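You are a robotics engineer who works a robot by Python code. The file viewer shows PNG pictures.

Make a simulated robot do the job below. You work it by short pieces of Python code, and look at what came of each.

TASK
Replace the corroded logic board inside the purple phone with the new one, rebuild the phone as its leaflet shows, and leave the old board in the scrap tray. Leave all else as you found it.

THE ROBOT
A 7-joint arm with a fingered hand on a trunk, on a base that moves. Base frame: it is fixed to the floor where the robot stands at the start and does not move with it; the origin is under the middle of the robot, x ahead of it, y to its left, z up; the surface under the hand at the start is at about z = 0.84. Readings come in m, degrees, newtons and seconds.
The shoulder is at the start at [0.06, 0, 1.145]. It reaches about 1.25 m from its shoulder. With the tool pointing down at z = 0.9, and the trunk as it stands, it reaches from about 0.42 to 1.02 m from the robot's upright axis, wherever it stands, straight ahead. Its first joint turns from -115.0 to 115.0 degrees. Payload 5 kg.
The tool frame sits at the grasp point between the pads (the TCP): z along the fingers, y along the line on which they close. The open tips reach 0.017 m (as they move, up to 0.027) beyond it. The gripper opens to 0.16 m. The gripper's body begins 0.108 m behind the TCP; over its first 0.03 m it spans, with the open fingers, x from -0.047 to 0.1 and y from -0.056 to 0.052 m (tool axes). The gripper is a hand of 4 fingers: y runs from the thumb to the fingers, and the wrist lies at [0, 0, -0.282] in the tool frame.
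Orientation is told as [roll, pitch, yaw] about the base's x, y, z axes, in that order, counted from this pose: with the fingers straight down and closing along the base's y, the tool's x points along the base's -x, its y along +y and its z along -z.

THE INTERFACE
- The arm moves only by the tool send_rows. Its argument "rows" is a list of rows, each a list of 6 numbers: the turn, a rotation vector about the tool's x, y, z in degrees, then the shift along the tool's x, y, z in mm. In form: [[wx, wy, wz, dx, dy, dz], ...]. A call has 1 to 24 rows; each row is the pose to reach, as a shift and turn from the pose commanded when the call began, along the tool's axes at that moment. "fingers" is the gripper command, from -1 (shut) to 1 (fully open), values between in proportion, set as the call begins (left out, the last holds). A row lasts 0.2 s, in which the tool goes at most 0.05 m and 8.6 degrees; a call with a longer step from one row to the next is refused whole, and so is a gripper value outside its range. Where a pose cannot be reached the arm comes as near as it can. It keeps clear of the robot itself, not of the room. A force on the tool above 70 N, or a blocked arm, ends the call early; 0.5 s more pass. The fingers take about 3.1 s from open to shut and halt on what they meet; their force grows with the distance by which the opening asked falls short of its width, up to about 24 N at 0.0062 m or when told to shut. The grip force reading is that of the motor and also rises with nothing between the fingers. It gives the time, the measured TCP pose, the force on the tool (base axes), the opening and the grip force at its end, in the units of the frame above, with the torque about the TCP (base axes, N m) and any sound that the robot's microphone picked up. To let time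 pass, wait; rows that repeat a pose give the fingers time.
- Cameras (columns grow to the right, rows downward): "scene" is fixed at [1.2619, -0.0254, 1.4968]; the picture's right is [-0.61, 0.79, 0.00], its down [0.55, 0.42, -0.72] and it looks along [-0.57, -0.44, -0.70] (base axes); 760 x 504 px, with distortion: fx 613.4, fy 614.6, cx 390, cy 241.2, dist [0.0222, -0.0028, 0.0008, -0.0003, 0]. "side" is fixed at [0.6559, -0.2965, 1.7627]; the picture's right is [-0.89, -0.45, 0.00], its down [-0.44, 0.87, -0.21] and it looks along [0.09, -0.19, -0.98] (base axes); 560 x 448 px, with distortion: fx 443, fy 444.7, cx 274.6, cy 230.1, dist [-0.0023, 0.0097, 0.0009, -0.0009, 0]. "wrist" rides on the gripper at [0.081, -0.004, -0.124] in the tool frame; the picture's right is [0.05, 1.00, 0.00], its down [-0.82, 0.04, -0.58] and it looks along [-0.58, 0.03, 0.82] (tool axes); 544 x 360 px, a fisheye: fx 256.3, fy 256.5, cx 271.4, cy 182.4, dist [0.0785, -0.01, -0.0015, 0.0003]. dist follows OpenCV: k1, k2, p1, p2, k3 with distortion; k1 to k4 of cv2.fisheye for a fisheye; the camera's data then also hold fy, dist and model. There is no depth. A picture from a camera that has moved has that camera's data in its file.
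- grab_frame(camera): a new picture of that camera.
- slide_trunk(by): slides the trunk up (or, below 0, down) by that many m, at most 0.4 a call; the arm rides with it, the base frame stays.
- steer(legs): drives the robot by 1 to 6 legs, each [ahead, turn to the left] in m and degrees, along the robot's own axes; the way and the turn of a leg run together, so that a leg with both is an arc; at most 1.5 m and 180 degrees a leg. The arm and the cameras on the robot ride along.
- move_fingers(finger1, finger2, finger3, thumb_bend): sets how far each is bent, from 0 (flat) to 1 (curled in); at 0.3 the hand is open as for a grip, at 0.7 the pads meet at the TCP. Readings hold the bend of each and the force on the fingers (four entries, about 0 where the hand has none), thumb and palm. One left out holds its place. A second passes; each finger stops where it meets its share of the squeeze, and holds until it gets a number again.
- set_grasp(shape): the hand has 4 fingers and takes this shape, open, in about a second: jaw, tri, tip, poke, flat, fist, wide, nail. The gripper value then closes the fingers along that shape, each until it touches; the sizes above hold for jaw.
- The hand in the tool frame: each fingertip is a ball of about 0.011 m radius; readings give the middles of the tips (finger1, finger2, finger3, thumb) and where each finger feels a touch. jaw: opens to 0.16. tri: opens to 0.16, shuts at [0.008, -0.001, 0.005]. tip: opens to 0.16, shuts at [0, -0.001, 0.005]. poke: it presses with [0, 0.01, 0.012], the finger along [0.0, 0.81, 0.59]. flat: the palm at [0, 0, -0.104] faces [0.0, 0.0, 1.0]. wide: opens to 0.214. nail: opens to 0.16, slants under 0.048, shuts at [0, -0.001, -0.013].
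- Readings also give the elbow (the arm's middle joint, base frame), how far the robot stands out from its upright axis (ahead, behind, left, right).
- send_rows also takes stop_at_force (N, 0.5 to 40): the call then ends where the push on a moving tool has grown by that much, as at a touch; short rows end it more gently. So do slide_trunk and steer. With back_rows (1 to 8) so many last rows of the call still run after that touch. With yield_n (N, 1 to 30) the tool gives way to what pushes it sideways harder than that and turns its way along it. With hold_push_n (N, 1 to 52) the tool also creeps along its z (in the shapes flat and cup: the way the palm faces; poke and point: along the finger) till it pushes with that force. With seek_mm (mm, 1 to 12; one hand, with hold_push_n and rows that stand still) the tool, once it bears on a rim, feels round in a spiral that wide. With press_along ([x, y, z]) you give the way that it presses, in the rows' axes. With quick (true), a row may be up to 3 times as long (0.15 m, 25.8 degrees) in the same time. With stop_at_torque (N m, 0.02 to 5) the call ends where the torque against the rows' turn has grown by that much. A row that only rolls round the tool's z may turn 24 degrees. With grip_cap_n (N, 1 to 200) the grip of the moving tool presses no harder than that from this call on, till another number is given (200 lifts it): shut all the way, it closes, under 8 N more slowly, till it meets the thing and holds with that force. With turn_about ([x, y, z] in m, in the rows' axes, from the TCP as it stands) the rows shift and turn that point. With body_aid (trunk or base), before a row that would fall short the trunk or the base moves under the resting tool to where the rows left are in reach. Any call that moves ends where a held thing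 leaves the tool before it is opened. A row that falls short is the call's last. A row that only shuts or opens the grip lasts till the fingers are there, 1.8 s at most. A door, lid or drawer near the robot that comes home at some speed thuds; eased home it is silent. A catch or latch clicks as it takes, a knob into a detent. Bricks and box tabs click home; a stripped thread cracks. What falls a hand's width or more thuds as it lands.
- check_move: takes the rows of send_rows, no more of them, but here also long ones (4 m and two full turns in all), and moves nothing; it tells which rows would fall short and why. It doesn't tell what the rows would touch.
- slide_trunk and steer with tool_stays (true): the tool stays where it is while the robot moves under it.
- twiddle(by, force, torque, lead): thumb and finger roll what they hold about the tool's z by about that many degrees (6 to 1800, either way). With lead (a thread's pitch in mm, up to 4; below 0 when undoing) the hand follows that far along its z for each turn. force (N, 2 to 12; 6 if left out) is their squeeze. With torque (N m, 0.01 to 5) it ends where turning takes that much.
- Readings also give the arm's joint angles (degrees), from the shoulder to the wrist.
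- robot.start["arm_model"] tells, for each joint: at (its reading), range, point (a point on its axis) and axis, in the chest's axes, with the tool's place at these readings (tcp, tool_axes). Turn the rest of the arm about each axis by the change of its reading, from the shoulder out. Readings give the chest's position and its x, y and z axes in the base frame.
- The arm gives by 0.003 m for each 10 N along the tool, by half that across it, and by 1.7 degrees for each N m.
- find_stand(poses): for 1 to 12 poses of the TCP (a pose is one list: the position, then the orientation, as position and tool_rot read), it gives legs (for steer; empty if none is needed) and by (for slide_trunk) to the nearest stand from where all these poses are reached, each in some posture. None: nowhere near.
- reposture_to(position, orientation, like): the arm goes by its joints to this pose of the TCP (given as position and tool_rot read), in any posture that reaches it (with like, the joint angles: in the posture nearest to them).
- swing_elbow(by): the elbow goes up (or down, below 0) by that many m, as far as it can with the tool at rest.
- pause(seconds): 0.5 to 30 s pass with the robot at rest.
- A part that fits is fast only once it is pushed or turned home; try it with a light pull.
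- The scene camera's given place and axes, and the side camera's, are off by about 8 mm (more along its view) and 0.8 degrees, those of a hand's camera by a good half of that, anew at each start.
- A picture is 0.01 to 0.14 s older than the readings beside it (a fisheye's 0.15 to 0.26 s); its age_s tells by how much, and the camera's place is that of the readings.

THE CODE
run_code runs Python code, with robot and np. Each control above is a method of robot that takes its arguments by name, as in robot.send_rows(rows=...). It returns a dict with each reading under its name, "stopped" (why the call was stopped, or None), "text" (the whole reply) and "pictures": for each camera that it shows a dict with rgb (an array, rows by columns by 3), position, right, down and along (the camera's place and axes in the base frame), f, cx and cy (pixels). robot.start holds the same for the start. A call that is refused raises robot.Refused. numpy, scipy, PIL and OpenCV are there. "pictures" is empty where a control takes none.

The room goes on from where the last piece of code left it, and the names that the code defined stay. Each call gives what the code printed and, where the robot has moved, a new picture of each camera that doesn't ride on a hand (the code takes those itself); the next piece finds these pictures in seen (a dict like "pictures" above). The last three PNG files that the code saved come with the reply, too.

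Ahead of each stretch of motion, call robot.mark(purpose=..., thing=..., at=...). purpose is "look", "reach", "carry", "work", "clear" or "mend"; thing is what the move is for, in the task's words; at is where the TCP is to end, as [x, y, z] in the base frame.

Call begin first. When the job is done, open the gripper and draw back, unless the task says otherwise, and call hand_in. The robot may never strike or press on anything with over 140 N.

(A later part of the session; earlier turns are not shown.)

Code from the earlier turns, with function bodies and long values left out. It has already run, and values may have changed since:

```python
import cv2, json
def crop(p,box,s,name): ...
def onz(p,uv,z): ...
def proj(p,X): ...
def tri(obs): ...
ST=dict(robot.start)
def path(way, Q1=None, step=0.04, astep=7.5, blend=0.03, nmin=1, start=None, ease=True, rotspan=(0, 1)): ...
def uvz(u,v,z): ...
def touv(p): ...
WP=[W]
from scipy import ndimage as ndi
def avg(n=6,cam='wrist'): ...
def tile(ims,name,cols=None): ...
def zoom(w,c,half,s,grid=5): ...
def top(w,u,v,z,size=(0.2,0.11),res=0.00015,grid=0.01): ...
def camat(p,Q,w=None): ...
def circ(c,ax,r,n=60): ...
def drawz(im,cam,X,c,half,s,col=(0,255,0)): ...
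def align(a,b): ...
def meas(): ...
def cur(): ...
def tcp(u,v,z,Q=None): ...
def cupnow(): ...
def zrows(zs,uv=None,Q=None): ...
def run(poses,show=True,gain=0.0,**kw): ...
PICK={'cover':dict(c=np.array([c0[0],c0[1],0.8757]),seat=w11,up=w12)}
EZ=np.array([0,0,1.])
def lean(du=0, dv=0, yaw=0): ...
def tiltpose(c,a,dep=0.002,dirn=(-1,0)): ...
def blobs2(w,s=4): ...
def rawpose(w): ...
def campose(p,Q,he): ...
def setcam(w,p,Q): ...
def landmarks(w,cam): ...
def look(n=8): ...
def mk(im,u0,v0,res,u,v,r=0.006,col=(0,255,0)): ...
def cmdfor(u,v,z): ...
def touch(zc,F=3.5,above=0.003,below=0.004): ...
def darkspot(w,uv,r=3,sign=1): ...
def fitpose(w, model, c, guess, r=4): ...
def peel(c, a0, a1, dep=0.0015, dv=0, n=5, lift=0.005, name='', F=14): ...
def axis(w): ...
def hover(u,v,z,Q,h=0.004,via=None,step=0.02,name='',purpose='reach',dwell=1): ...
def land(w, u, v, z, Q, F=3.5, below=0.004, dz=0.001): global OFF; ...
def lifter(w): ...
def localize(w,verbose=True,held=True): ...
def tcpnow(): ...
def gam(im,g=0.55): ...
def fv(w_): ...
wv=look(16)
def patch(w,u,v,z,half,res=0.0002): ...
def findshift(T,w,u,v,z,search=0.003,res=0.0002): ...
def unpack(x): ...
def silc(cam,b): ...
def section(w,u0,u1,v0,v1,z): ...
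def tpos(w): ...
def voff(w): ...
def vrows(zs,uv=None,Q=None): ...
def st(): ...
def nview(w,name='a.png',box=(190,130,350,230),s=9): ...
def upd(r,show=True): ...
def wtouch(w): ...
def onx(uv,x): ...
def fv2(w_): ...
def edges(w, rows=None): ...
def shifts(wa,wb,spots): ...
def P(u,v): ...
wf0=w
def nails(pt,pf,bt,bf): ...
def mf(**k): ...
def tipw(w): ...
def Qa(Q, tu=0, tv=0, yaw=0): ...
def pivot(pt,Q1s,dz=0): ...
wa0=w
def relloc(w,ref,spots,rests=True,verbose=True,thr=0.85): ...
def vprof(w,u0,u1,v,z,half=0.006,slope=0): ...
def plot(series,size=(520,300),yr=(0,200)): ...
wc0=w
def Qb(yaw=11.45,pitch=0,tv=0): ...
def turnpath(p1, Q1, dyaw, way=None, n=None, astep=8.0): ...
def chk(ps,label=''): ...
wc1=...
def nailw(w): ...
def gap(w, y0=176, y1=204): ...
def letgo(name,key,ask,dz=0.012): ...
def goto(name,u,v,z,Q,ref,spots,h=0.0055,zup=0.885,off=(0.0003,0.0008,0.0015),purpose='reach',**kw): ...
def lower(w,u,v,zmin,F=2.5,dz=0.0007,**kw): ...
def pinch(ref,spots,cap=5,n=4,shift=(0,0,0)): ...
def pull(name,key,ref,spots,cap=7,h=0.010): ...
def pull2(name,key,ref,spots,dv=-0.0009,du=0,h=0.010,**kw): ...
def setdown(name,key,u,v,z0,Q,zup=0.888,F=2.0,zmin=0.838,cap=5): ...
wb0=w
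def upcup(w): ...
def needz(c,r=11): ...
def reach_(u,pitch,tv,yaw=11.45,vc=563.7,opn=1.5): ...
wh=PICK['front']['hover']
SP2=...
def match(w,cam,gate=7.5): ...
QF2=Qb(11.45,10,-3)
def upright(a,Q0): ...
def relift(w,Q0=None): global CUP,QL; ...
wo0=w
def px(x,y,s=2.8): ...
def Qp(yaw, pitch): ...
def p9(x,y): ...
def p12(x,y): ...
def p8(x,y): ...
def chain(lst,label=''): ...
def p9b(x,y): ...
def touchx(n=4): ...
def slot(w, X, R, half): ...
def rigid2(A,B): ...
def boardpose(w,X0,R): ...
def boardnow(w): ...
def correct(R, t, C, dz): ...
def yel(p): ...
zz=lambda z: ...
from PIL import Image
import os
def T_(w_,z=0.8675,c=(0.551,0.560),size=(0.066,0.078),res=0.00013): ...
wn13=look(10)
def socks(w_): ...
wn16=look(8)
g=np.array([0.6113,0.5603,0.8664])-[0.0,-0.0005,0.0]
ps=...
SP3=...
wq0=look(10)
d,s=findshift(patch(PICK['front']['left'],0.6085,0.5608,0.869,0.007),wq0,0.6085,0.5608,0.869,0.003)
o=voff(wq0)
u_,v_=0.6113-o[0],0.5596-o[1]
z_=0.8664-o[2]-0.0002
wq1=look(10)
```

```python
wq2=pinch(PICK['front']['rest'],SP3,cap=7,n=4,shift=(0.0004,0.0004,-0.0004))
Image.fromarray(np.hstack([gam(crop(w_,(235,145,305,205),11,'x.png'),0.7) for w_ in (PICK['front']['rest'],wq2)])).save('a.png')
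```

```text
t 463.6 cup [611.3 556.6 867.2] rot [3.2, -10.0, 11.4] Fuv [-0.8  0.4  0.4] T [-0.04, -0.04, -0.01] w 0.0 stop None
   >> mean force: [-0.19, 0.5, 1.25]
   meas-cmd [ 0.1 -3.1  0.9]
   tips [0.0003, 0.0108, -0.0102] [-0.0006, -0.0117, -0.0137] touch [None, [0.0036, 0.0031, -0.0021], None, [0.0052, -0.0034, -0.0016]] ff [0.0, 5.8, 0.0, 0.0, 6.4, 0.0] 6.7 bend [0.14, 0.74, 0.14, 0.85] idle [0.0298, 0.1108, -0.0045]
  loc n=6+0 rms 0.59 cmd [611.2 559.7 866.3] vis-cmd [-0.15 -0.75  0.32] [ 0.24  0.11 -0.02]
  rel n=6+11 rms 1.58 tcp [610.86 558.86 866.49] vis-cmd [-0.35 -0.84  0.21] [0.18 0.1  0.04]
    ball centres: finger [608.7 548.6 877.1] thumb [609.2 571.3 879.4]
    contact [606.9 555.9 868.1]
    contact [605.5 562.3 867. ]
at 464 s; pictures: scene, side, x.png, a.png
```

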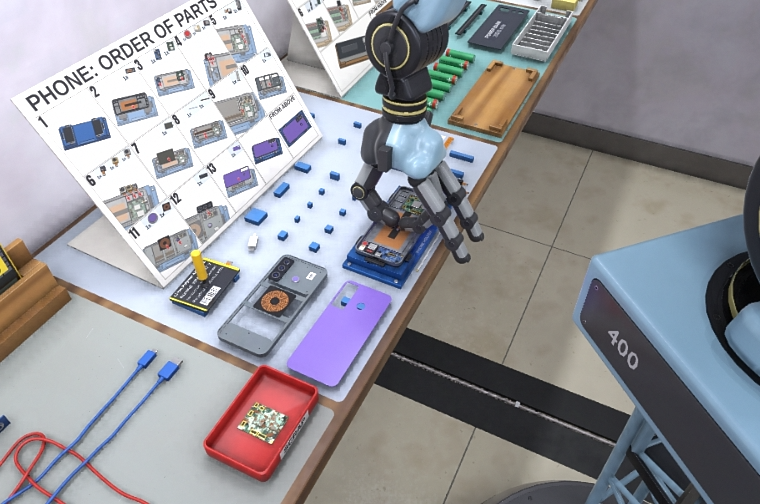

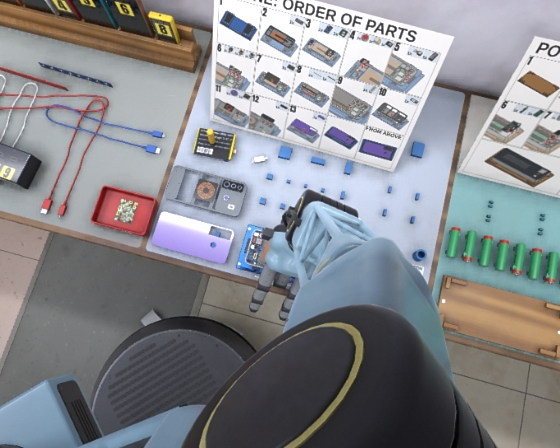

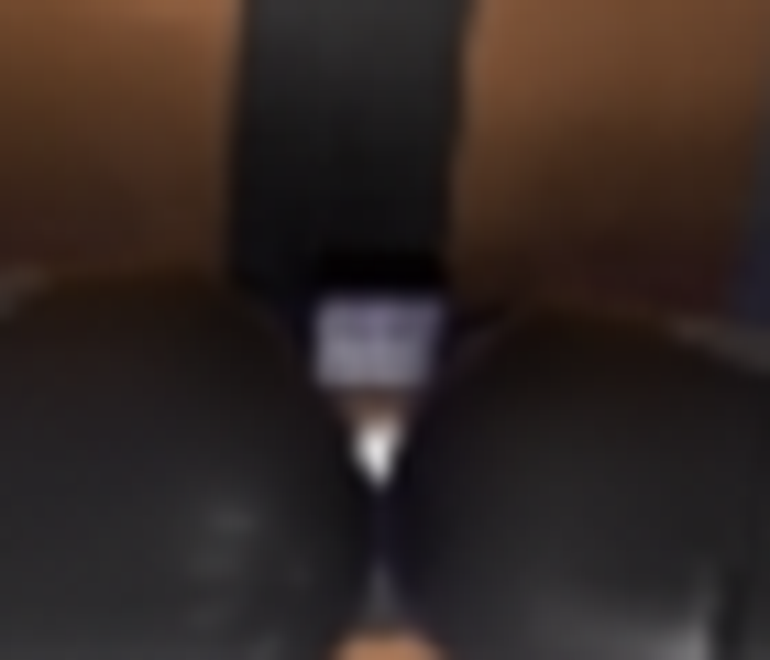

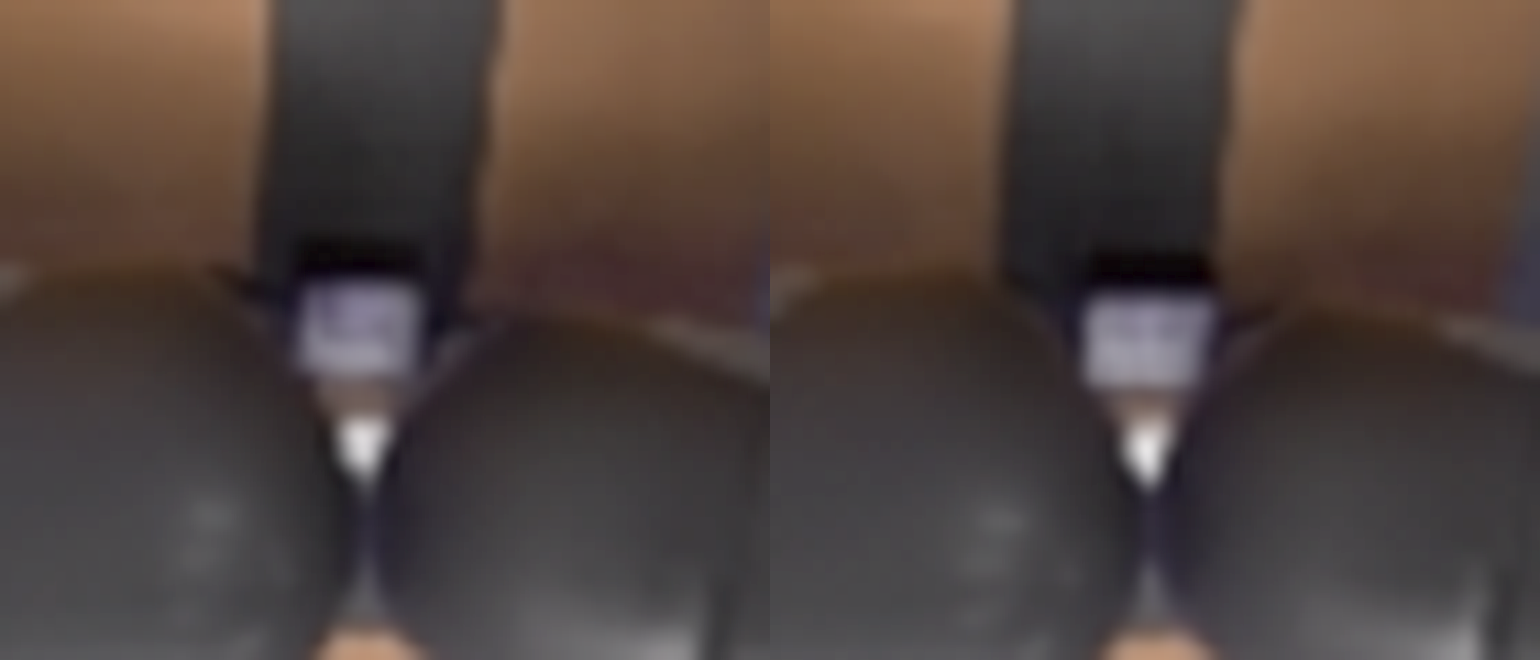

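```python
def blobc(w,px,r=7,ch=None,frac=0.5):
    # middle of the bright patch around px
    g=w['rgb'].astype(np.float32).mean(2); x0,y0=px
    for it in range(3):
        xs=x0+np.arange(-r,r+0.01,0.125); ys=y0+np.arange(-r,r+0.01,0.125); X,Y=np.meshgrid(xs,ys)
        G=cv2.remap(np.sqrt(g),X.astype(np.float32),Y.astype(np.float32),cv2.INTER_CUBIC)
        n=len(xs)//2; hi=np.median(G[n-16:n+17,n-16:n+17]); lo=np.percentile(G,15)
        lab,_=ndi.label(ndi.binary_opening(G>lo+frac*(hi-lo)+0.15*(hi-lo),np.ones((25,33)))); m=lab==lab[n,n]
        x0,y0=X[m].mean(),Y[m].mean()
    return np.array([x0,y0]),(X[m].max()-X[m].min(),Y[m].max()-Y[m].min())
for nm,w_ in [('seat',PICK['front']['seat']),('up',PICK['front']['up']),('rest',PICK['front']['rest']),('now',wq2)]:
    b,sz=blobc(w_,(268,175)); print(nm,b.round(2),np.round(sz,1),(touv(onz(w_,b,tpos(w_)[2]+0.0026)[0])*1000).round(2),(tpos(w_)*1000).round(2))
c=tcpnow(); robot.mark(purpose='carry',thing='front camera',at=list(uvz(0.5339,0.5635,0.867)))
g=np.array([0.5338,0.5645,0.8748])
ps=path([uvz(c[0],c[1],0.879),uvz(g[0]+0.002,g[1],0.881),uvz(*g)],QF2,step=0.015,blend=0.008); run(ps+ps[-1:]); st()
wq3=look(10); relloc(wq3,PICK['front']['up'],SP2); b,sz=blobc(wq3,(269,176)); print(b,sz,(touv(onz(wq3,b,tpos(wq3)[2]+0.0026)[0])*1000).round(2))
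Image.fromarray(np.hstack([gam(crop(w_,(235,145,305,205),11,'x.png'),0.7) for w_ in (PICK['front']['up'],wq3)])).save('a.png')
```

```text
seat [267.  175.5] [9.  7.4] [530.01 564.02 869.59] [533.9  563.21 866.99]
up [266.6 174.9] [10.   7.5] [529.77 564.28 877.53] [534.13 563.21 874.93]
rest [267.25 175.09] [9.6 8.2] [606.98 560.99 869.03] [611.27 560.32 866.43]
now [268.37 175.95] [9.5 7.6] [607.25 558.85 869.09] [610.86 558.86 866.49]
t 466.1 cup [534.4 562.  875.3] rot [3.2, -10.1, 11.4] Fuv [0.8 0.5 0. ] T [-0.02, 0.03, 0.01] w 0.0 stop None
   meas-cmd [ 0.6 -2.5  0.5]
   tips [-0.0004, 0.0104, -0.0119] [-0.0002, -0.0128, -0.0145] touch [None, [0.0039, 0.0037, -0.002], None, [0.0045, -0.0035, -0.002]] ff [0.0, 6.1, 0.1, 0.0, 6.1, 0.1] 6.9 bend [0.28, 0.74, 0.26, 0.85] idle [0.0296, 0.0944, 0.0034]
  loc n=5+0 rms 0.41 cmd [533.8 564.5 874.8] vis-cmd [ 0.73 -1.38  0.27] [ 0.39  0.   -0.05]
  rel n=4+9 rms 2.92 tcp [534.85 563.64 874.95] vis-cmd [ 1.05 -0.86  0.15] [0.54 0.31 0.14]
[268.351  176.2475] (np.float64(8.625), np.float64(6.5)) [531.5  563.64 877.55]
at 466 s; pictures: scene, side, x.png, a.png
```

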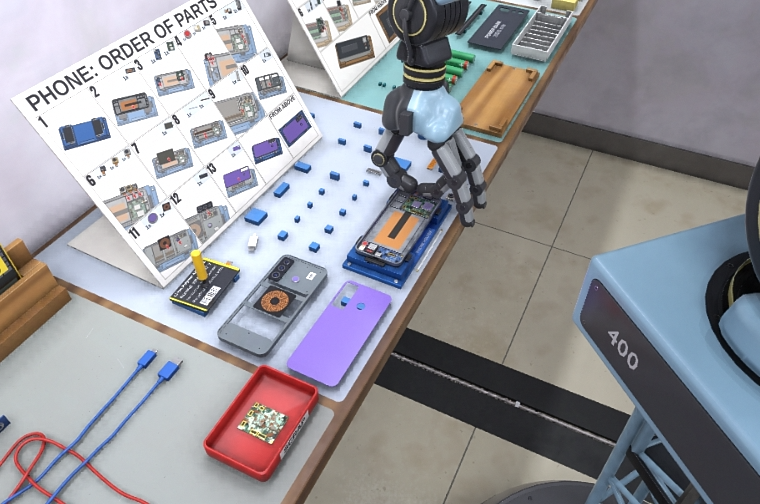

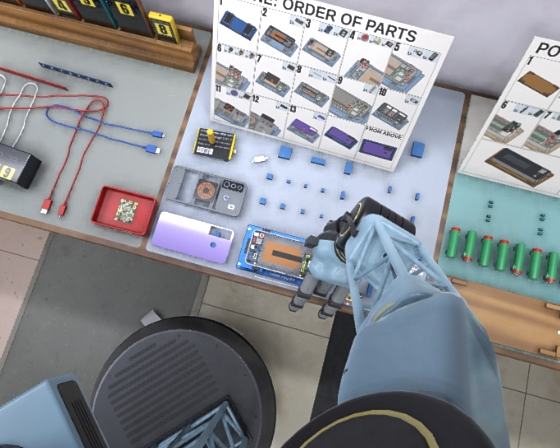

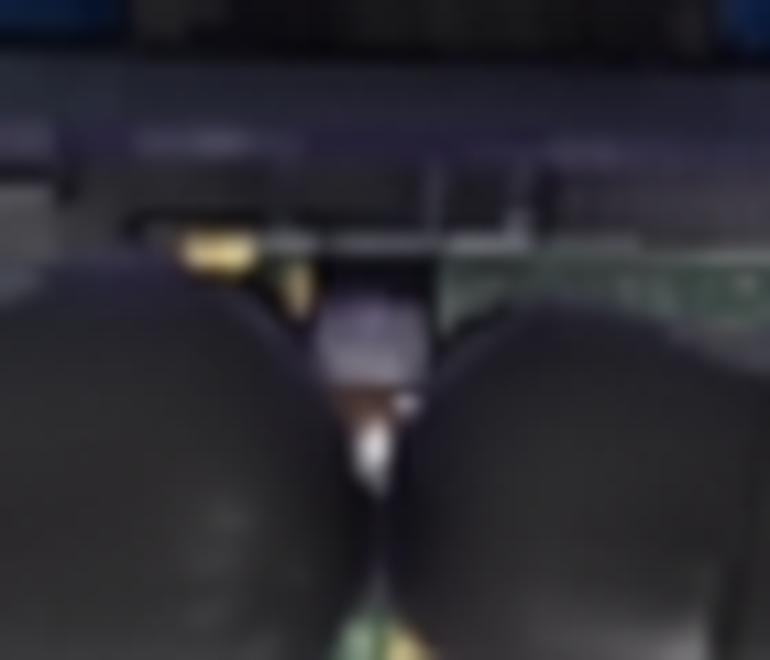

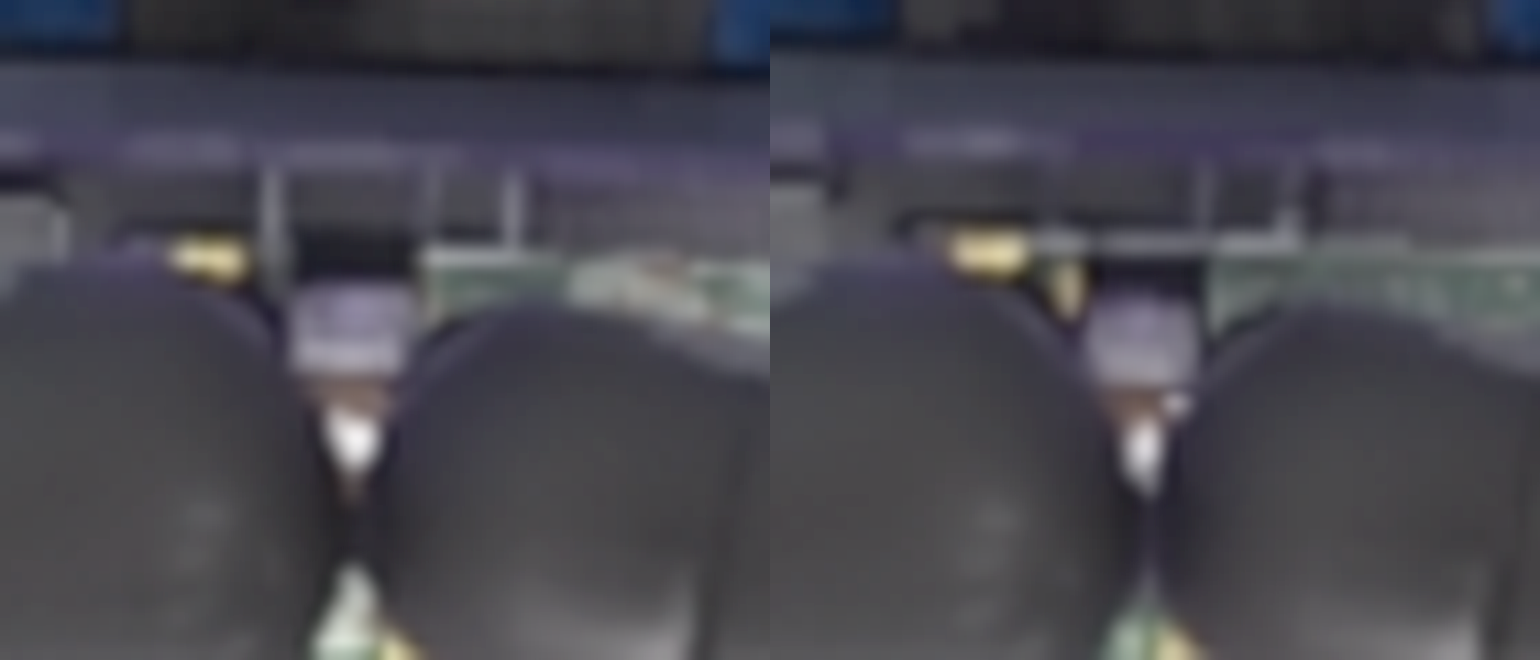

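```python
c=tcpnow(); uv=(c[0]-0.0011,c[1]+0.0007)
r=run(vrows([0.8738,0.8725,0.8712,0.8700,0.8692,0.8692],uv),stop_at_force=2.5); st()
wq4=look(10); relloc(wq4,PICK['front']['seat'],SP2); b,sz=blobc(wq4,(268.4,176)); print(b,sz,(touv(onz(wq4,b,tpos(wq4)[2]+0.0026)[0])*1000).round(2))
Image.fromarray(np.hstack([gam(crop(w_,(235,145,305,205),11,'x.png'),0.7) for w_ in (PICK['front']['seat'],wq4)])).save('a.png')
```

```text
t 468.1 cup [532.  563.9 869.6] rot [3.2, -10.0, 11.4] Fuv [ 0.1 -0.4 -0.2] T [0.0, 0.0, -0.02] w 0.0 stop None
   meas-cmd [-0.7 -1.3  0.4]
   tips [-0.0004, 0.0104, -0.0119] [-0.0002, -0.0128, -0.0145] touch [None, [0.0033, 0.0034, -0.0021], None, [0.005, -0.0042, -0.0019]] ff [0.0, 6.2, 0.0, 0.1, 5.9, 0.0] 7.3 bend [0.28, 0.74, 0.26, 0.85] idle [0.0296, 0.0944, 0.0034]
  loc n=4+0 rms 0.59 cmd [532.7 565.2 869.2] vis-cmd [ 0.61 -1.59 -0.89] [ 0.29  0.02 -0.02]
  rel n=4+8 rms 2.91 tcp [533.64 564.06 868.51] vis-cmd [ 0.94 -1.14 -0.69] [0.51 0.31 0.15]
[268.3333 176.2075] (np.float64(8.75), np.float64(7.0)) [530.26 564.08 871.11]
at 468 s; pictures: scene, side, x.png, a.png
```

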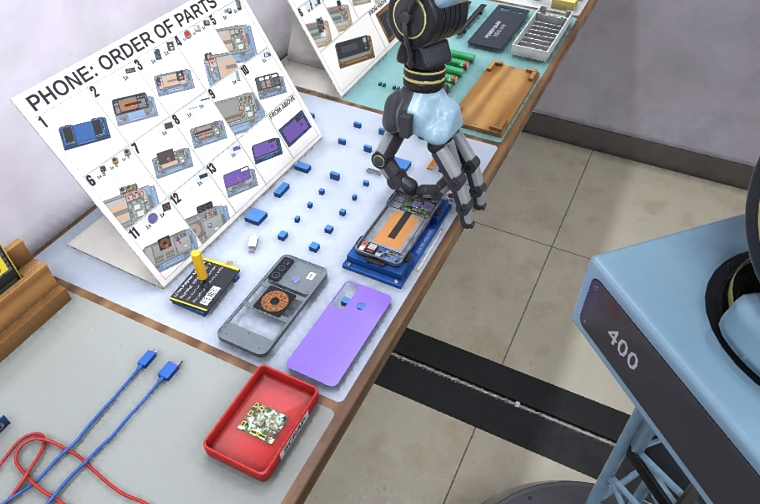

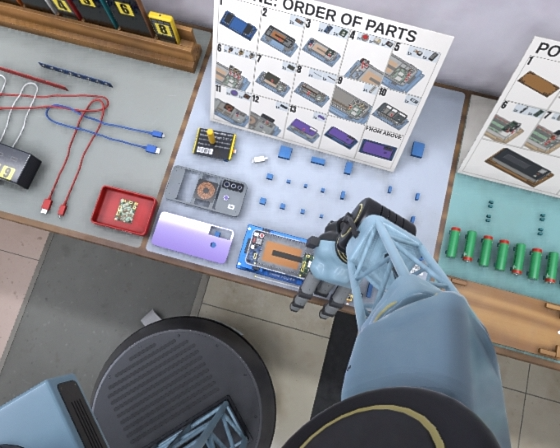

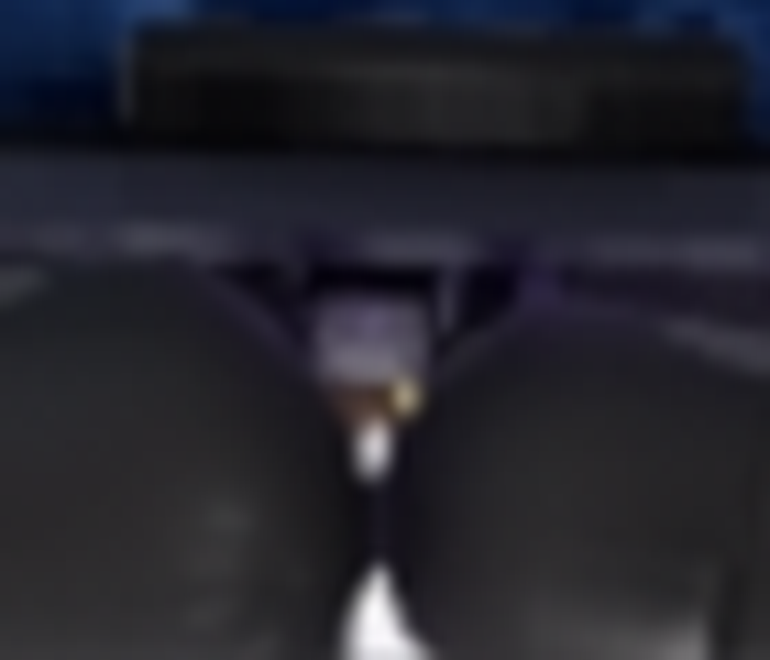

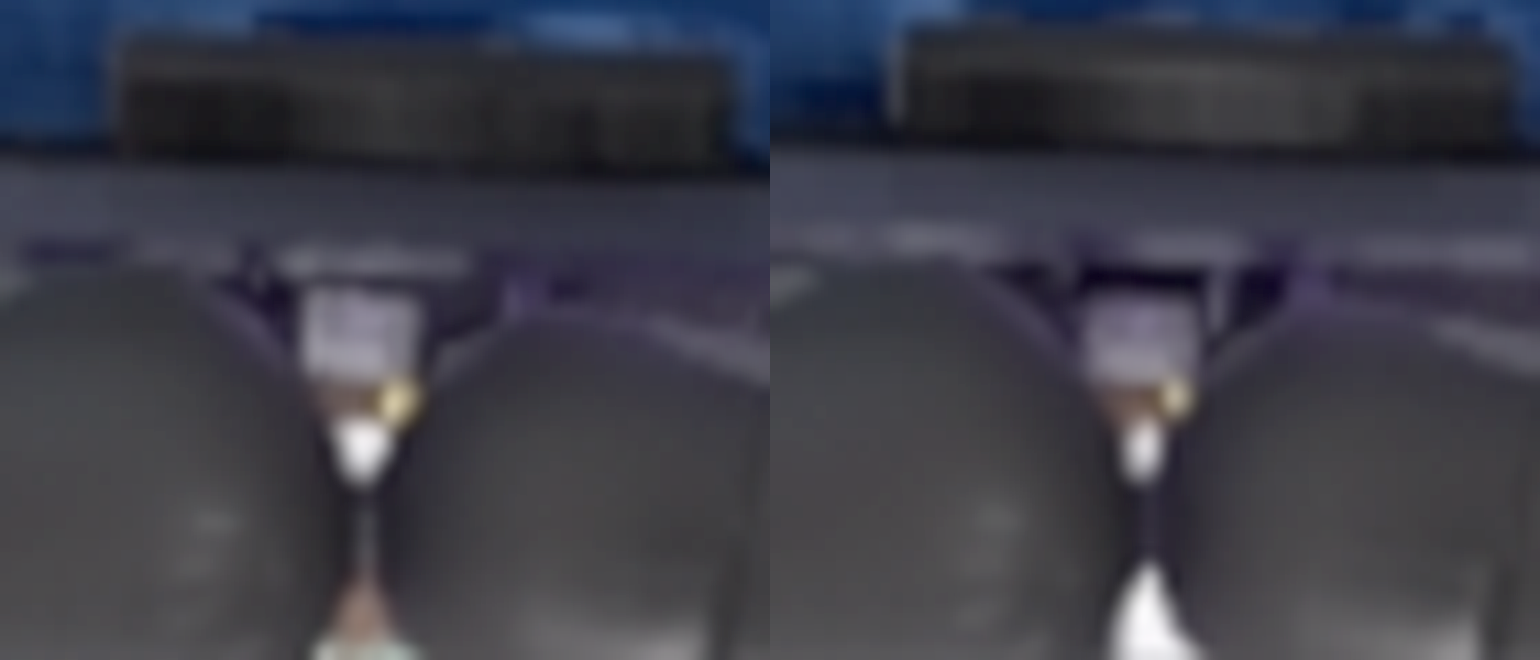

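```python
c=tcpnow(); uv=(c[0]-0.0002,c[1]); robot.mark(purpose='work',thing='front camera',at=list(uvz(0.5334,0.5641,0.8668)))
r=run(vrows(np.arange(c[2]-0.0005,c[2]-0.0042,-0.0005),uv),stop_at_force=2.8); st()
wq5=look(10); relloc(wq5,PICK['front']['seat'],SP2); b,sz=blobc(wq5,(268.4,176)); print(b,sz,(touv(onz(wq5,b,0.8696)[0])*1000).round(2))
Image.fromarray(np.hstack([gam(crop(w_,(235,145,305,205),11,'x.png'),0.7) for w_ in (PICK['front']['seat'],wq5)])).save('a.png')
```

```text
t 469.9 cup [533.1 563.7 866.8] rot [3.2, -10.0, 11.4] Fuv [-0.6 -0.4  0.2] T [0.0, -0.03, 0.0] w 0.0 stop stopped in row 6: the force on the tool changed by as much as was asked; the commanded pose now lies on the row's line, as far along as the tool got
   >> stopped in row 6: the force on the tool changed by as much as was asked; the commanded pose now lies on the row's line, as far along as the tool got
   tips [-0.0004, 0.0104, -0.0119] [-0.0002, -0.0128, -0.0145] touch [None, [0.0061, 0.0026, -0.0024], None, [0.0052, -0.0042, -0.0027]] ff [0.1, 6.7, 0.0, 0.0, 6.8, 0.0] 7.0 bend [0.28, 0.74, 0.26, 0.85] idle [0.0296, 0.0944, 0.0034]
  loc n=4+0 rms 0.71 cmd [532.5 565.2 866.8] vis-cmd [ 0.57 -1.23  0.44] [ 0.35 -0.04 -0.05]
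  rel n=4+9 rms 1.79 tcp [533.35 564.33 867.41] vis-cmd [ 0.85 -0.87  0.61] [0.53 0.25 0.13]
[268.3984 176.1088] (np.float64(8.875), np.float64(7.125)) [530.28 564.28 869.6 ]
at 470 s; pictures: scene, side, x.png, a.png
```

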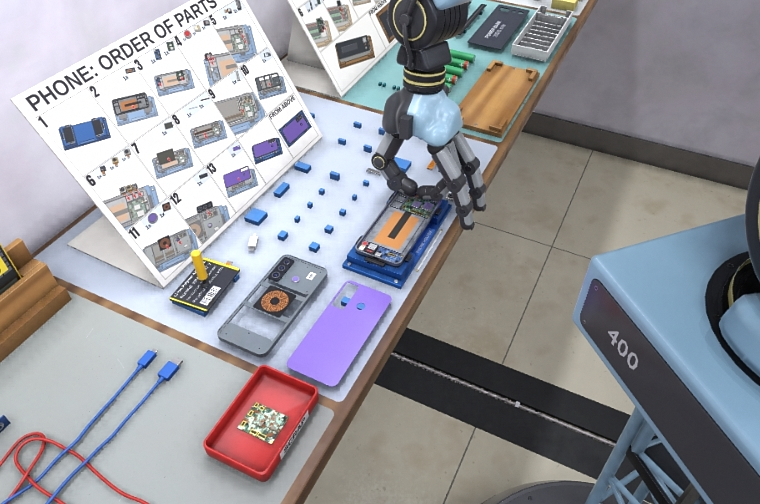

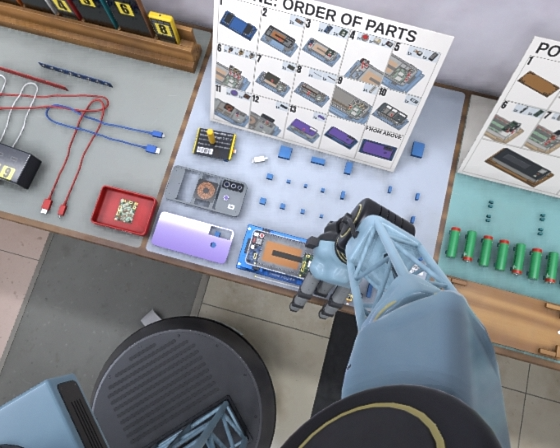

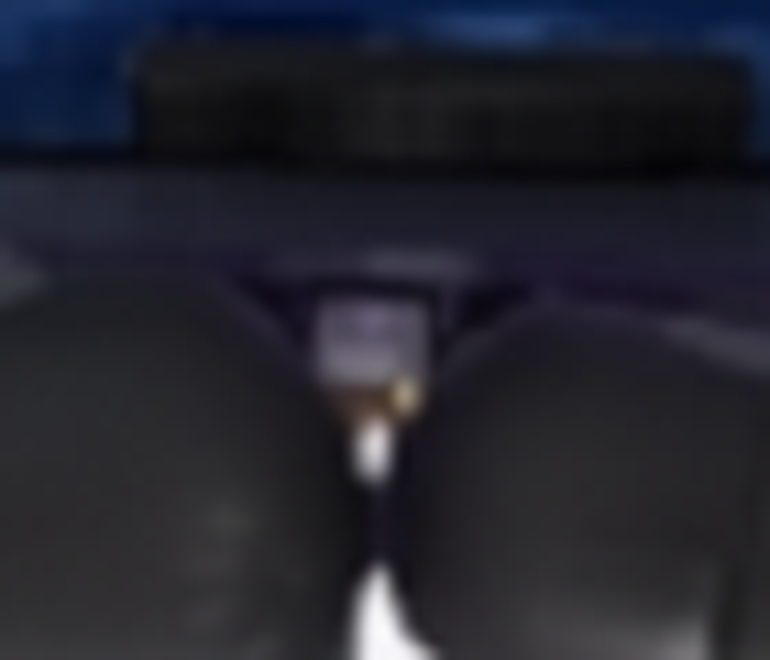

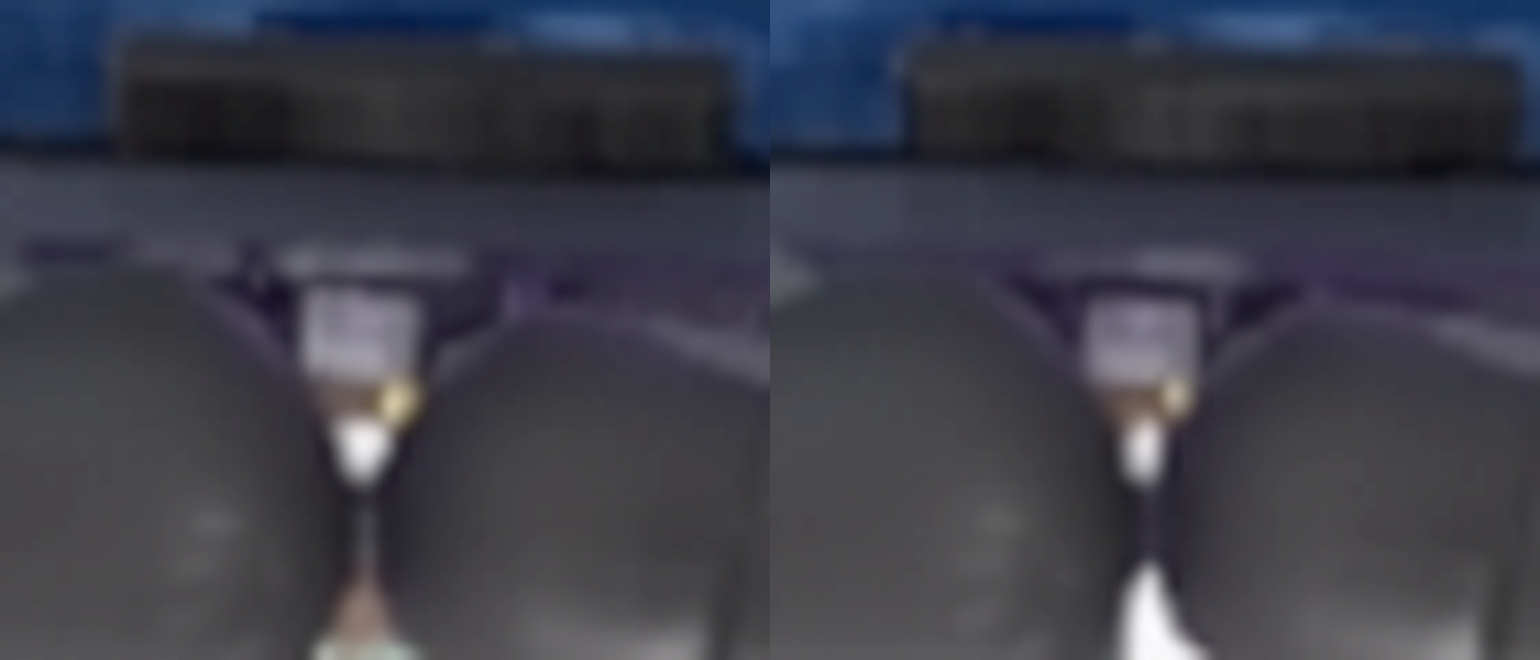

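```python
ims=[]
for w_ in (WP[125],WP[126],WP[129],WP[130],WP[131],PICK['front']['seat'],wq5,WP[135]):
    im=gam(top(w_,0.531,0.563,0.8696,(0.024,0.024),0.00006,0.002*2.5),0.6); ims.append(im)
Image.fromarray(np.vstack([np.hstack(ims[:4]),np.hstack(ims[4:])])).save('a.png')
ims=[gam(top(w_,0.531,0.563,0.8696,(0.024,0.024),0.00006,0.002*2.5),0.6) for w_ in (wb0,wf0,wv,wc0,wc1,wa0,wh,wn13)]
Image.fromarray(np.vstack([np.hstack(ims[:4]),np.hstack(ims[4:])])).save('b.png')
```

```text
at 470 s; pictures: a.png, b.png
```

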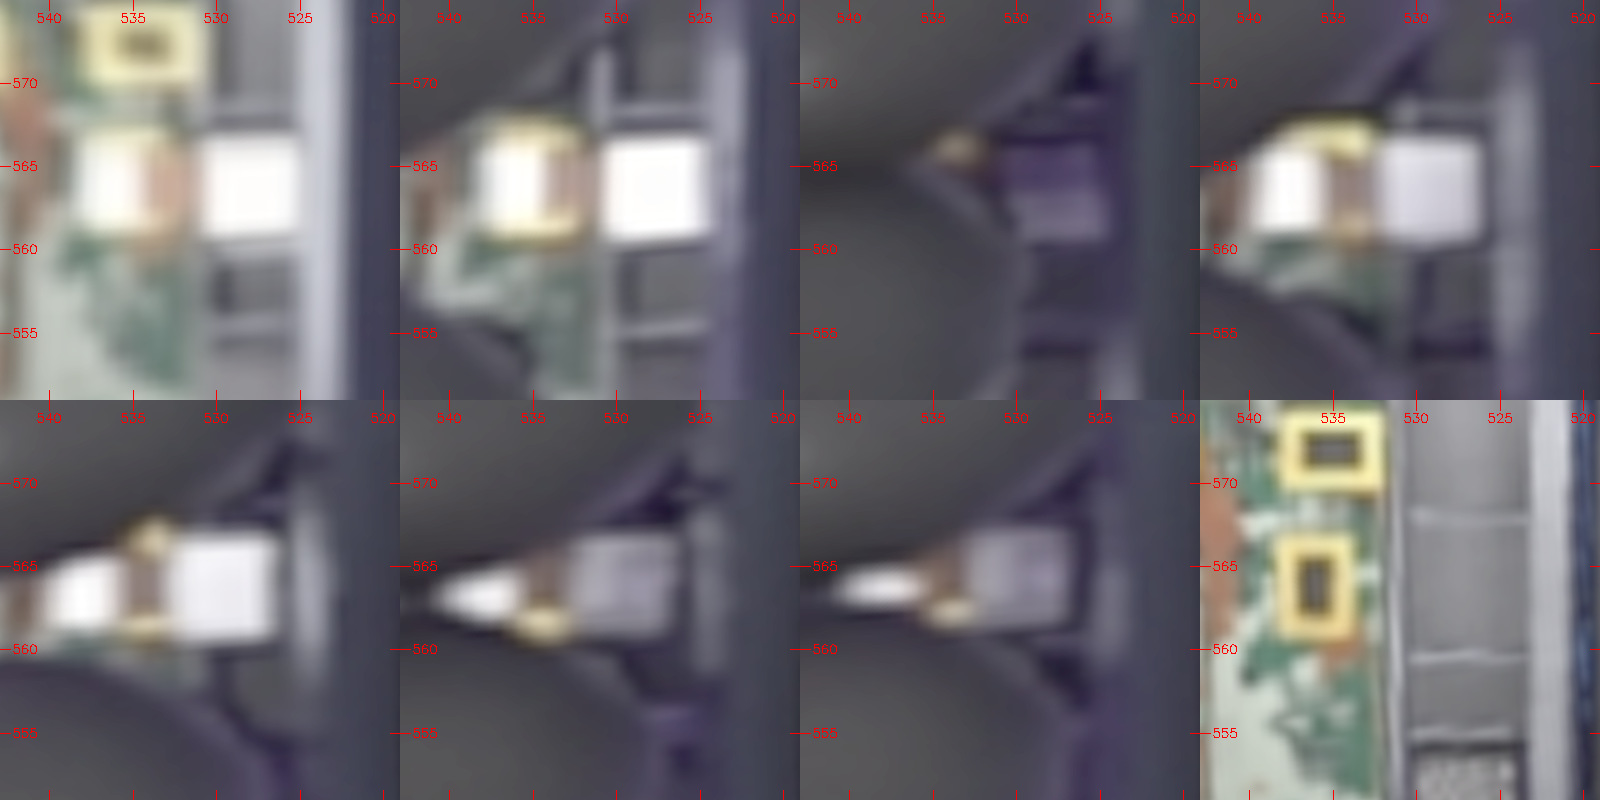

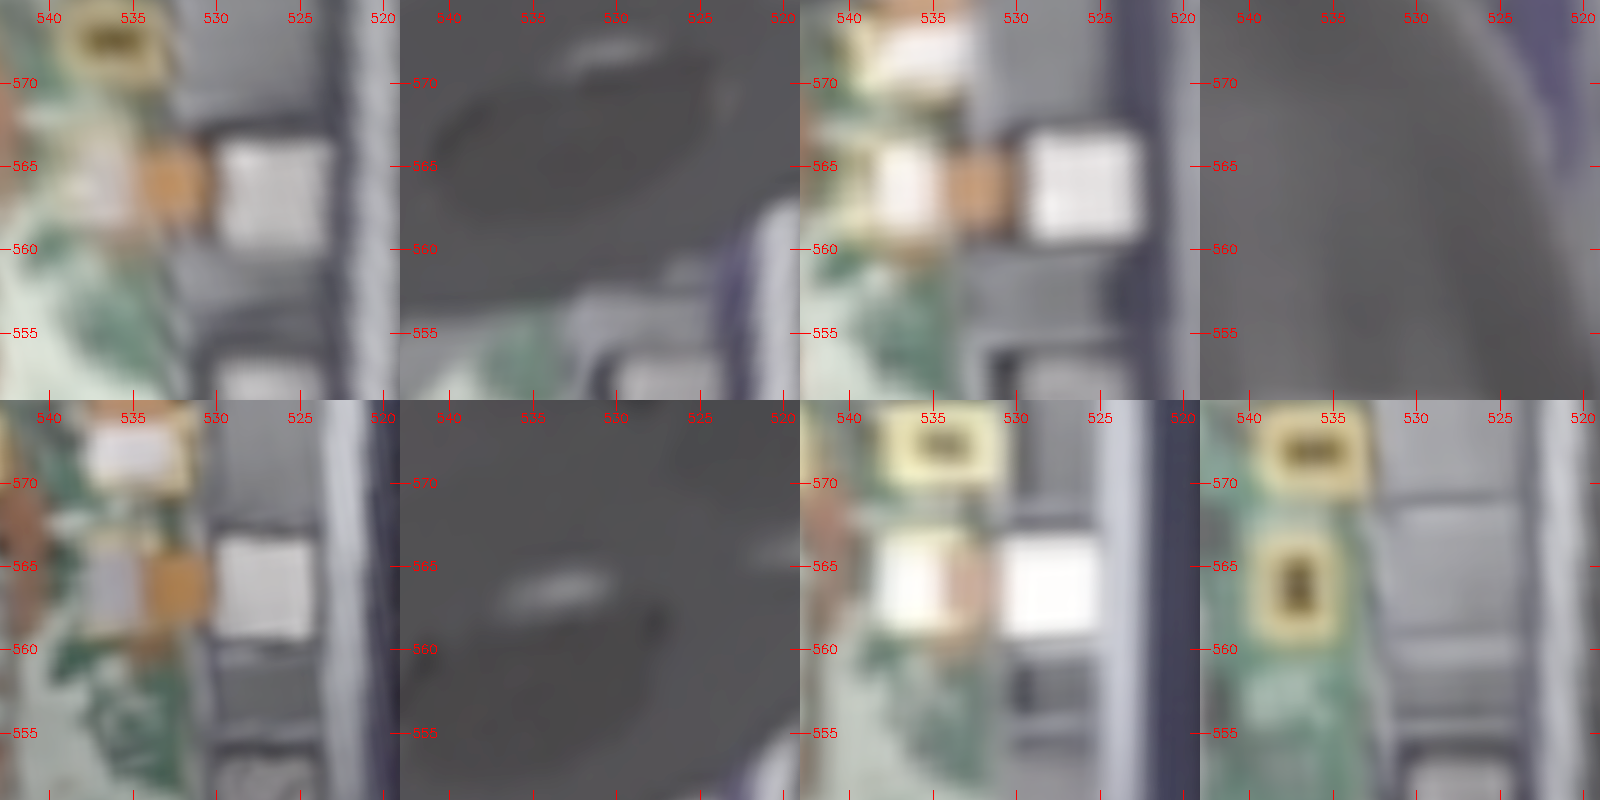

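```python
def obsat(w_,u,v,z): return (w_,proj(w_,uvz(u,v,z))[0])
def sq(w_,u,v,z,half=0.0031,r=0.0015,hv=None):
    # middle of a bright rectangle in the rectified picture, by its four edges
    hv=hv or half; res=0.0001; P_=np.sqrt(np.maximum(patch(w_,u,v,z,max(half,hv)+r+0.001,res).mean(2),0)); n=P_.shape[0]//2
    out=[]
    for ax,h,ho in ((0,half,hv),(1,hv,half)):
        k=int(ho*0.5/res); pr=P_[n-k:n+k+1].mean(0) if ax==0 else P_[:,n-k:n+k+1].mean(1); g=ndi.gaussian_filter1d(pr,2,order=1); m=int(h/res); rr=int(r/res)
        a=n-m-rr+np.argmax(g[n-m-rr:n-m+rr+1]); b=n+m-rr+np.argmin(g[n+m-rr:n+m+rr+1]); out.append((-(a+b-2*n)/2*res,(b-a)*res))
    return u+out[0][0],v+out[1][0],out[0][1],out[1][1]
O=[]
for nm,w_,g in [('125',WP[125],(0.528,0.5638)),('126',WP[126],(0.5277,0.5638)),('wb0',wb0,(0.5265,0.563)),('wv',wv,(0.526,0.564)),('wc1',wc1,(0.527,0.5637))]:
    s=sq(w_,g[0],g[1],0.8696); print(nm,np.round(np.array(s)*1000,2),(touv(w_['position'])*1000).round(0)); O.append(obsat(w_,s[0],s[1],0.8696))
X,e=tri(O); print('seat',touv(X)*1000,e)
O=[]
for nm,w_,g in [('left',PICK['front']['left'],(0.6062,0.5608)),('q0',wq0,(0.6062,0.5608)),('13',wn13,(0.6055,0.5603)),('16',wn16,(0.605,0.5603)),('wo0',wo0,(0.6055,0.5603))]:
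    s=sq(w_,g[0],g[1],0.869); print(nm,np.round(np.array(s)*1000,2),(touv(w_['position'])*1000).round(0)); O.append(obsat(w_,s[0],s[1],0.869))
X,e=tri(O); print('rest',touv(X)*1000,e)
for nm,w_ in [('seatpic',PICK['front']['seat']),('q5',wq5)]: print(nm,np.round(np.array(sq(w_,0.5298,0.564,0.8696))*1000,2),(touv(w_['position'])*1000).round(0))
print('q2',np.round(np.array(sq(wq2,0.607,0.559,0.869))*1000,2))
```

```text
125 [528.   563.95   5.6    5.9 ] [436. 582. 989.]
126 [527.65 563.65   6.3    6.1 ] [436. 584. 989.]
wb0 [526.55 563.35   6.3    6.3 ] [ 614.  648. 1050.]
wv [525.85 563.8    6.7    6.2 ] [ 653.  548. 1014.]
wc1 [527.05 563.65   5.5    5.7 ] [ 477.  576. 1005.]
seat [526.9015 563.8374 870.6609] [array([ 0.5, -0.4]), array([-0. ,  0.1]), array([0.2, 0. ]), array([ 0.2, -0.1]), array([-0.2,  0.4])]
left [605.9  560.95   6.6    6.3 ] [506. 569. 990.]
q0 [606.  560.7   6.8   6.4] [506. 571. 987.]
13 [605.4 560.5   5.8   6.2] [ 568.  626. 1052.]
16 [605.   560.55   5.6    6.3 ] [ 611.  625. 1039.]
wo0 [605.6 560.6   6.    6.2] [ 568.  640. 1049.]
rest [605.1976 560.9134 869.9413] [array([0.2, 0.1]), array([-0.2, -0. ]), array([ 0. , -0.1]), array([-0.2,  0. ]), array([0.3, 0.1])]
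seatpic [529.65 563.85   6.3    6.1 ] [429. 573. 977.]
q5 [530.   564.35   6.2    5.9 ] [428. 575. 977.]
q2 [606.8 558.7   6.8   6.4]
at 470 s; pictures: none, as the robot has not moved
```

```python
c=tcpnow(); Q=cur()[1]
ps=[(uvz(c[0]+du*1e-3,c[1]+dv*1e-3,c[2]+dz*1e-3),Q) for du,dv,dz in [(-0.4,-0.2,0.4),(-0.9,-0.4,0.5),(-1.3,-0.55,0.5),(-1.7,-0.55,0.4),(-1.7,-0.55,0.0),(-1.7,-0.55,-0.4),(-1.7,-0.55,-0.8),(-1.7,-0.55,-1.2)]]
r=run(ps,stop_at_force=3.0); st()
def fbody(w_):
    z=tpos(w_)[2]+0.00345; b,sz=blobc(w_,(268.4,176)); X=touv(onz(w_,b,z)[0]); s=sq(w_,X[0],X[1],z); print('   body',np.round(np.array(s)*1000,2),'z %.2f'%(z*1000),'px',b.round(2))
wq6=look(10); relloc(wq6,wq5,SP2); fbody(wq6); tipw(wq6)
Image.fromarray(np.hstack([gam(crop(w_,(235,145,305,205),11,'x.png'),0.7) for w_ in (wq5,wq6)])).save('a.png'); os.remove('x.png')
```

```text
t 471.5 cup [531.9 562.5 868.3] rot [3.2, -10.0, 11.5] Fuv [2.5 0.3 1.8] T [-0.02, 0.02, 0.05] w 0.0 stop stopped in row 6: the force on the tool changed by as much as was asked; the commanded pose now lies on the row's line, as far along as the tool got
   >> stopped in row 6: the force on the tool changed by as much as was asked; the commanded pose now lies on the row's line, as far along as the tool got
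   tips [-0.0004, 0.0104, -0.0119] [-0.0002, -0.0128, -0.0145] touch [None, [0.0048, 0.0034, -0.0019], None, [0.0053, -0.007, -0.003]] ff [0.0, 6.4, 0.0, 0.0, 8.9, 0.0] 7.0 bend [0.28, 0.74, 0.26, 0.85] idle [0.0296, 0.0944, 0.0034]
  loc n=4+0 rms 0.62 cmd [530.8 564.6 868.3] vis-cmd [ 0.95 -1.18 -0.79] [0.24 0.03 0.08]
  rel n=4+7 rms 2.24 tcp [532.04 564.05 867.97] vis-cmd [ 1.24 -0.6  -0.33] [0.61 0.25 0.27]
   body [527.54 564.2    5.7    6.  ] z 871.42 px [268.26 176.27]
    ball centres: finger [530.3 554.4 880.4] thumb [529.9 577.8 881.5]
    contact [526.9 560.8 869.2]
    contact [526.4 571.2 869.6]
at 472 s; pictures: scene, side, a.png
```

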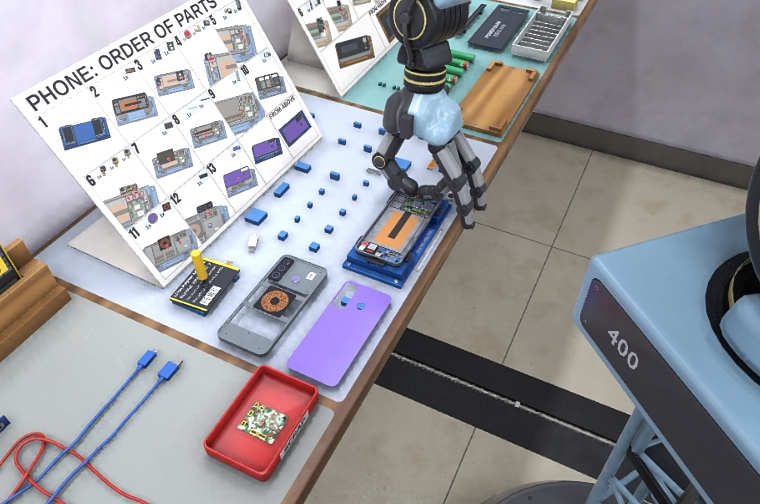

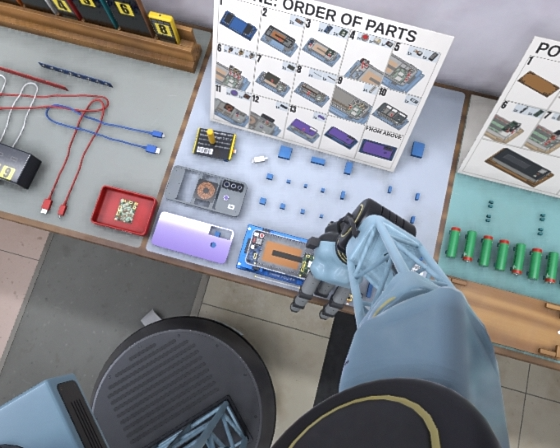

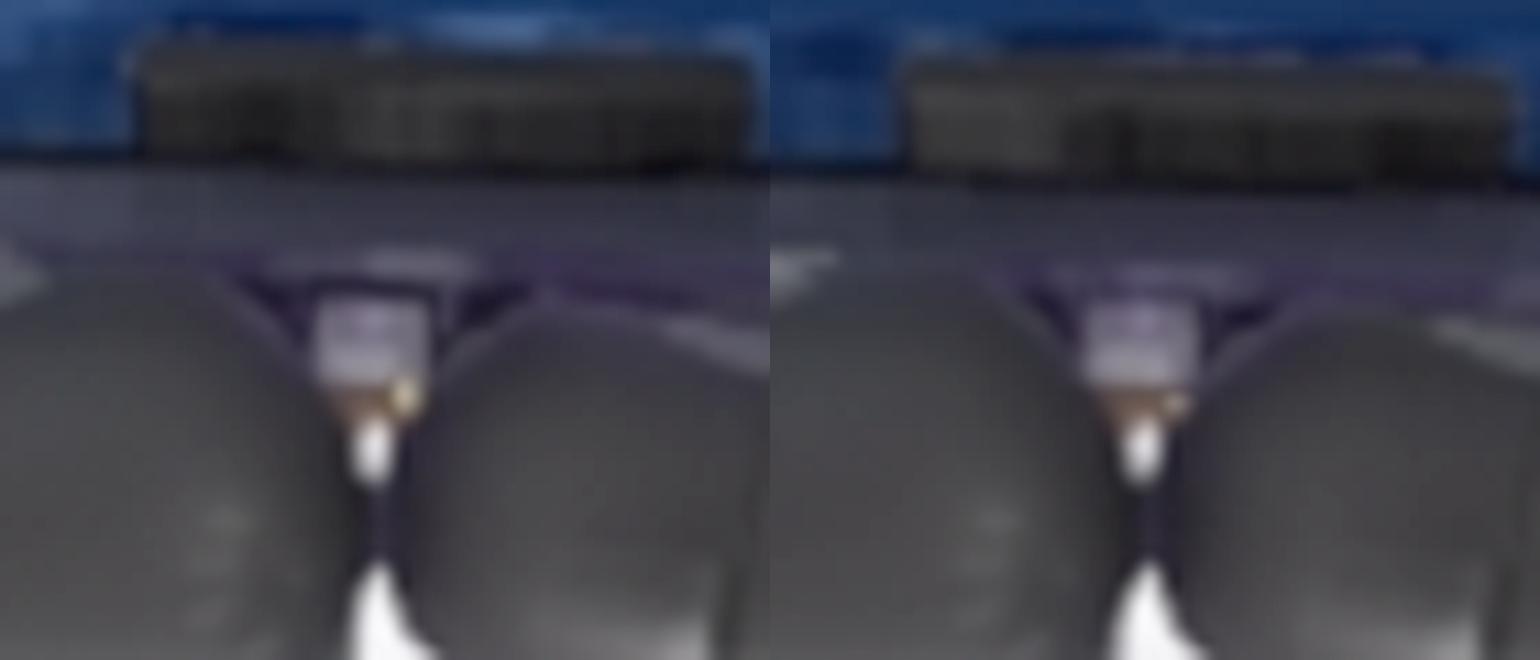

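```python
Q=cur()[1]; ps=pivot([0.005,0,-0.002],[Qa(Q,-1.5),Qa(Q,-3),Qa(Q,-4.2)]); p,Q1=ps[-1]
dvv=uvz(0.0001,-0.0003,0)-uvz(0,0,0)
run(ps[:2]+[(p+dvv,Q1)]); st()
r=run([(p+dvv-EZ*z,Q1) for z in np.arange(0.0004,0.0032,0.0004)],stop_at_force=2.8); st()
wq7=look(10); relloc(wq7,wq5,SP2); fbody(wq7); tipw(wq7)
Image.fromarray(np.hstack([gam(crop(w_,(235,145,305,205),11,'x.png'),0.7) for w_ in (wq6,wq7)])).save('a.png'); os.remove('x.png')
```

```text
t 472.4 cup [532.  562.5 868. ] rot [2.9, -6.0, 11.1] Fuv [ 0.7 -0.5  0.1] T [0.0, 0.02, 0.03] w 0.0 stop None
   meas-cmd [ 1.2 -1.8  0.1]
   tips [-0.0004, 0.0104, -0.0119] [-0.0002, -0.0128, -0.0145] touch [None, [0.004, 0.0028, -0.0022], None, [0.005, -0.0043, -0.0016]] ff [0.0, 6.2, 0.0, 0.1, 6.1, 0.1] 7.4 bend [0.28, 0.74, 0.26, 0.85] idle [0.0296, 0.0944, 0.0034]
t 473.1 cup [531.9 562.7 867.9] rot [3.0, -6.0, 11.3] Fuv [ 1.3 -0.3  0.7] T [-0.02, -0.01, 0.0] w 0.0 stop stopped in row 1: the force on the tool changed by as much as was asked; the commanded pose now lies on the row's line, as far along as the tool got
   >> stopped in row 1: the force on the tool changed by as much as was asked; the commanded pose now lies on the row's line, as far along as the tool got
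   tips [-0.0004, 0.0104, -0.0119] [-0.0002, -0.0128, -0.0145] touch [None, [0.0057, 0.0036, -0.0025], None, [0.0045, -0.0044, -0.0019]] ff [0.0, 6.3, 0.0, 0.0, 6.1, 0.0] 7.3 bend [0.28, 0.74, 0.26, 0.85] idle [0.0296, 0.0944, 0.0034]
  loc n=4+0 rms 0.46 cmd [530.8 564.3 867.9] vis-cmd [ 0.8  -0.71 -0.58] [ 0.1  -0.07 -0.32]
  rel n=4+7 rms 2.81 tcp [531.91 564.15 867.35] vis-cmd [ 1.1  -0.2  -0.55] [ 0.32  0.14 -0.14]
   body [527.89 564.41   5.3    6.  ] z 870.80 px [267.98 175.98]
    ball centres: finger [531.1 554.5 879.8] thumb [530.7 577.8 881. ]
    contact [526.  560.7 869.5]
    contact [527.3 568.6 868.5]
at 473 s; pictures: scene, side, a.png
```

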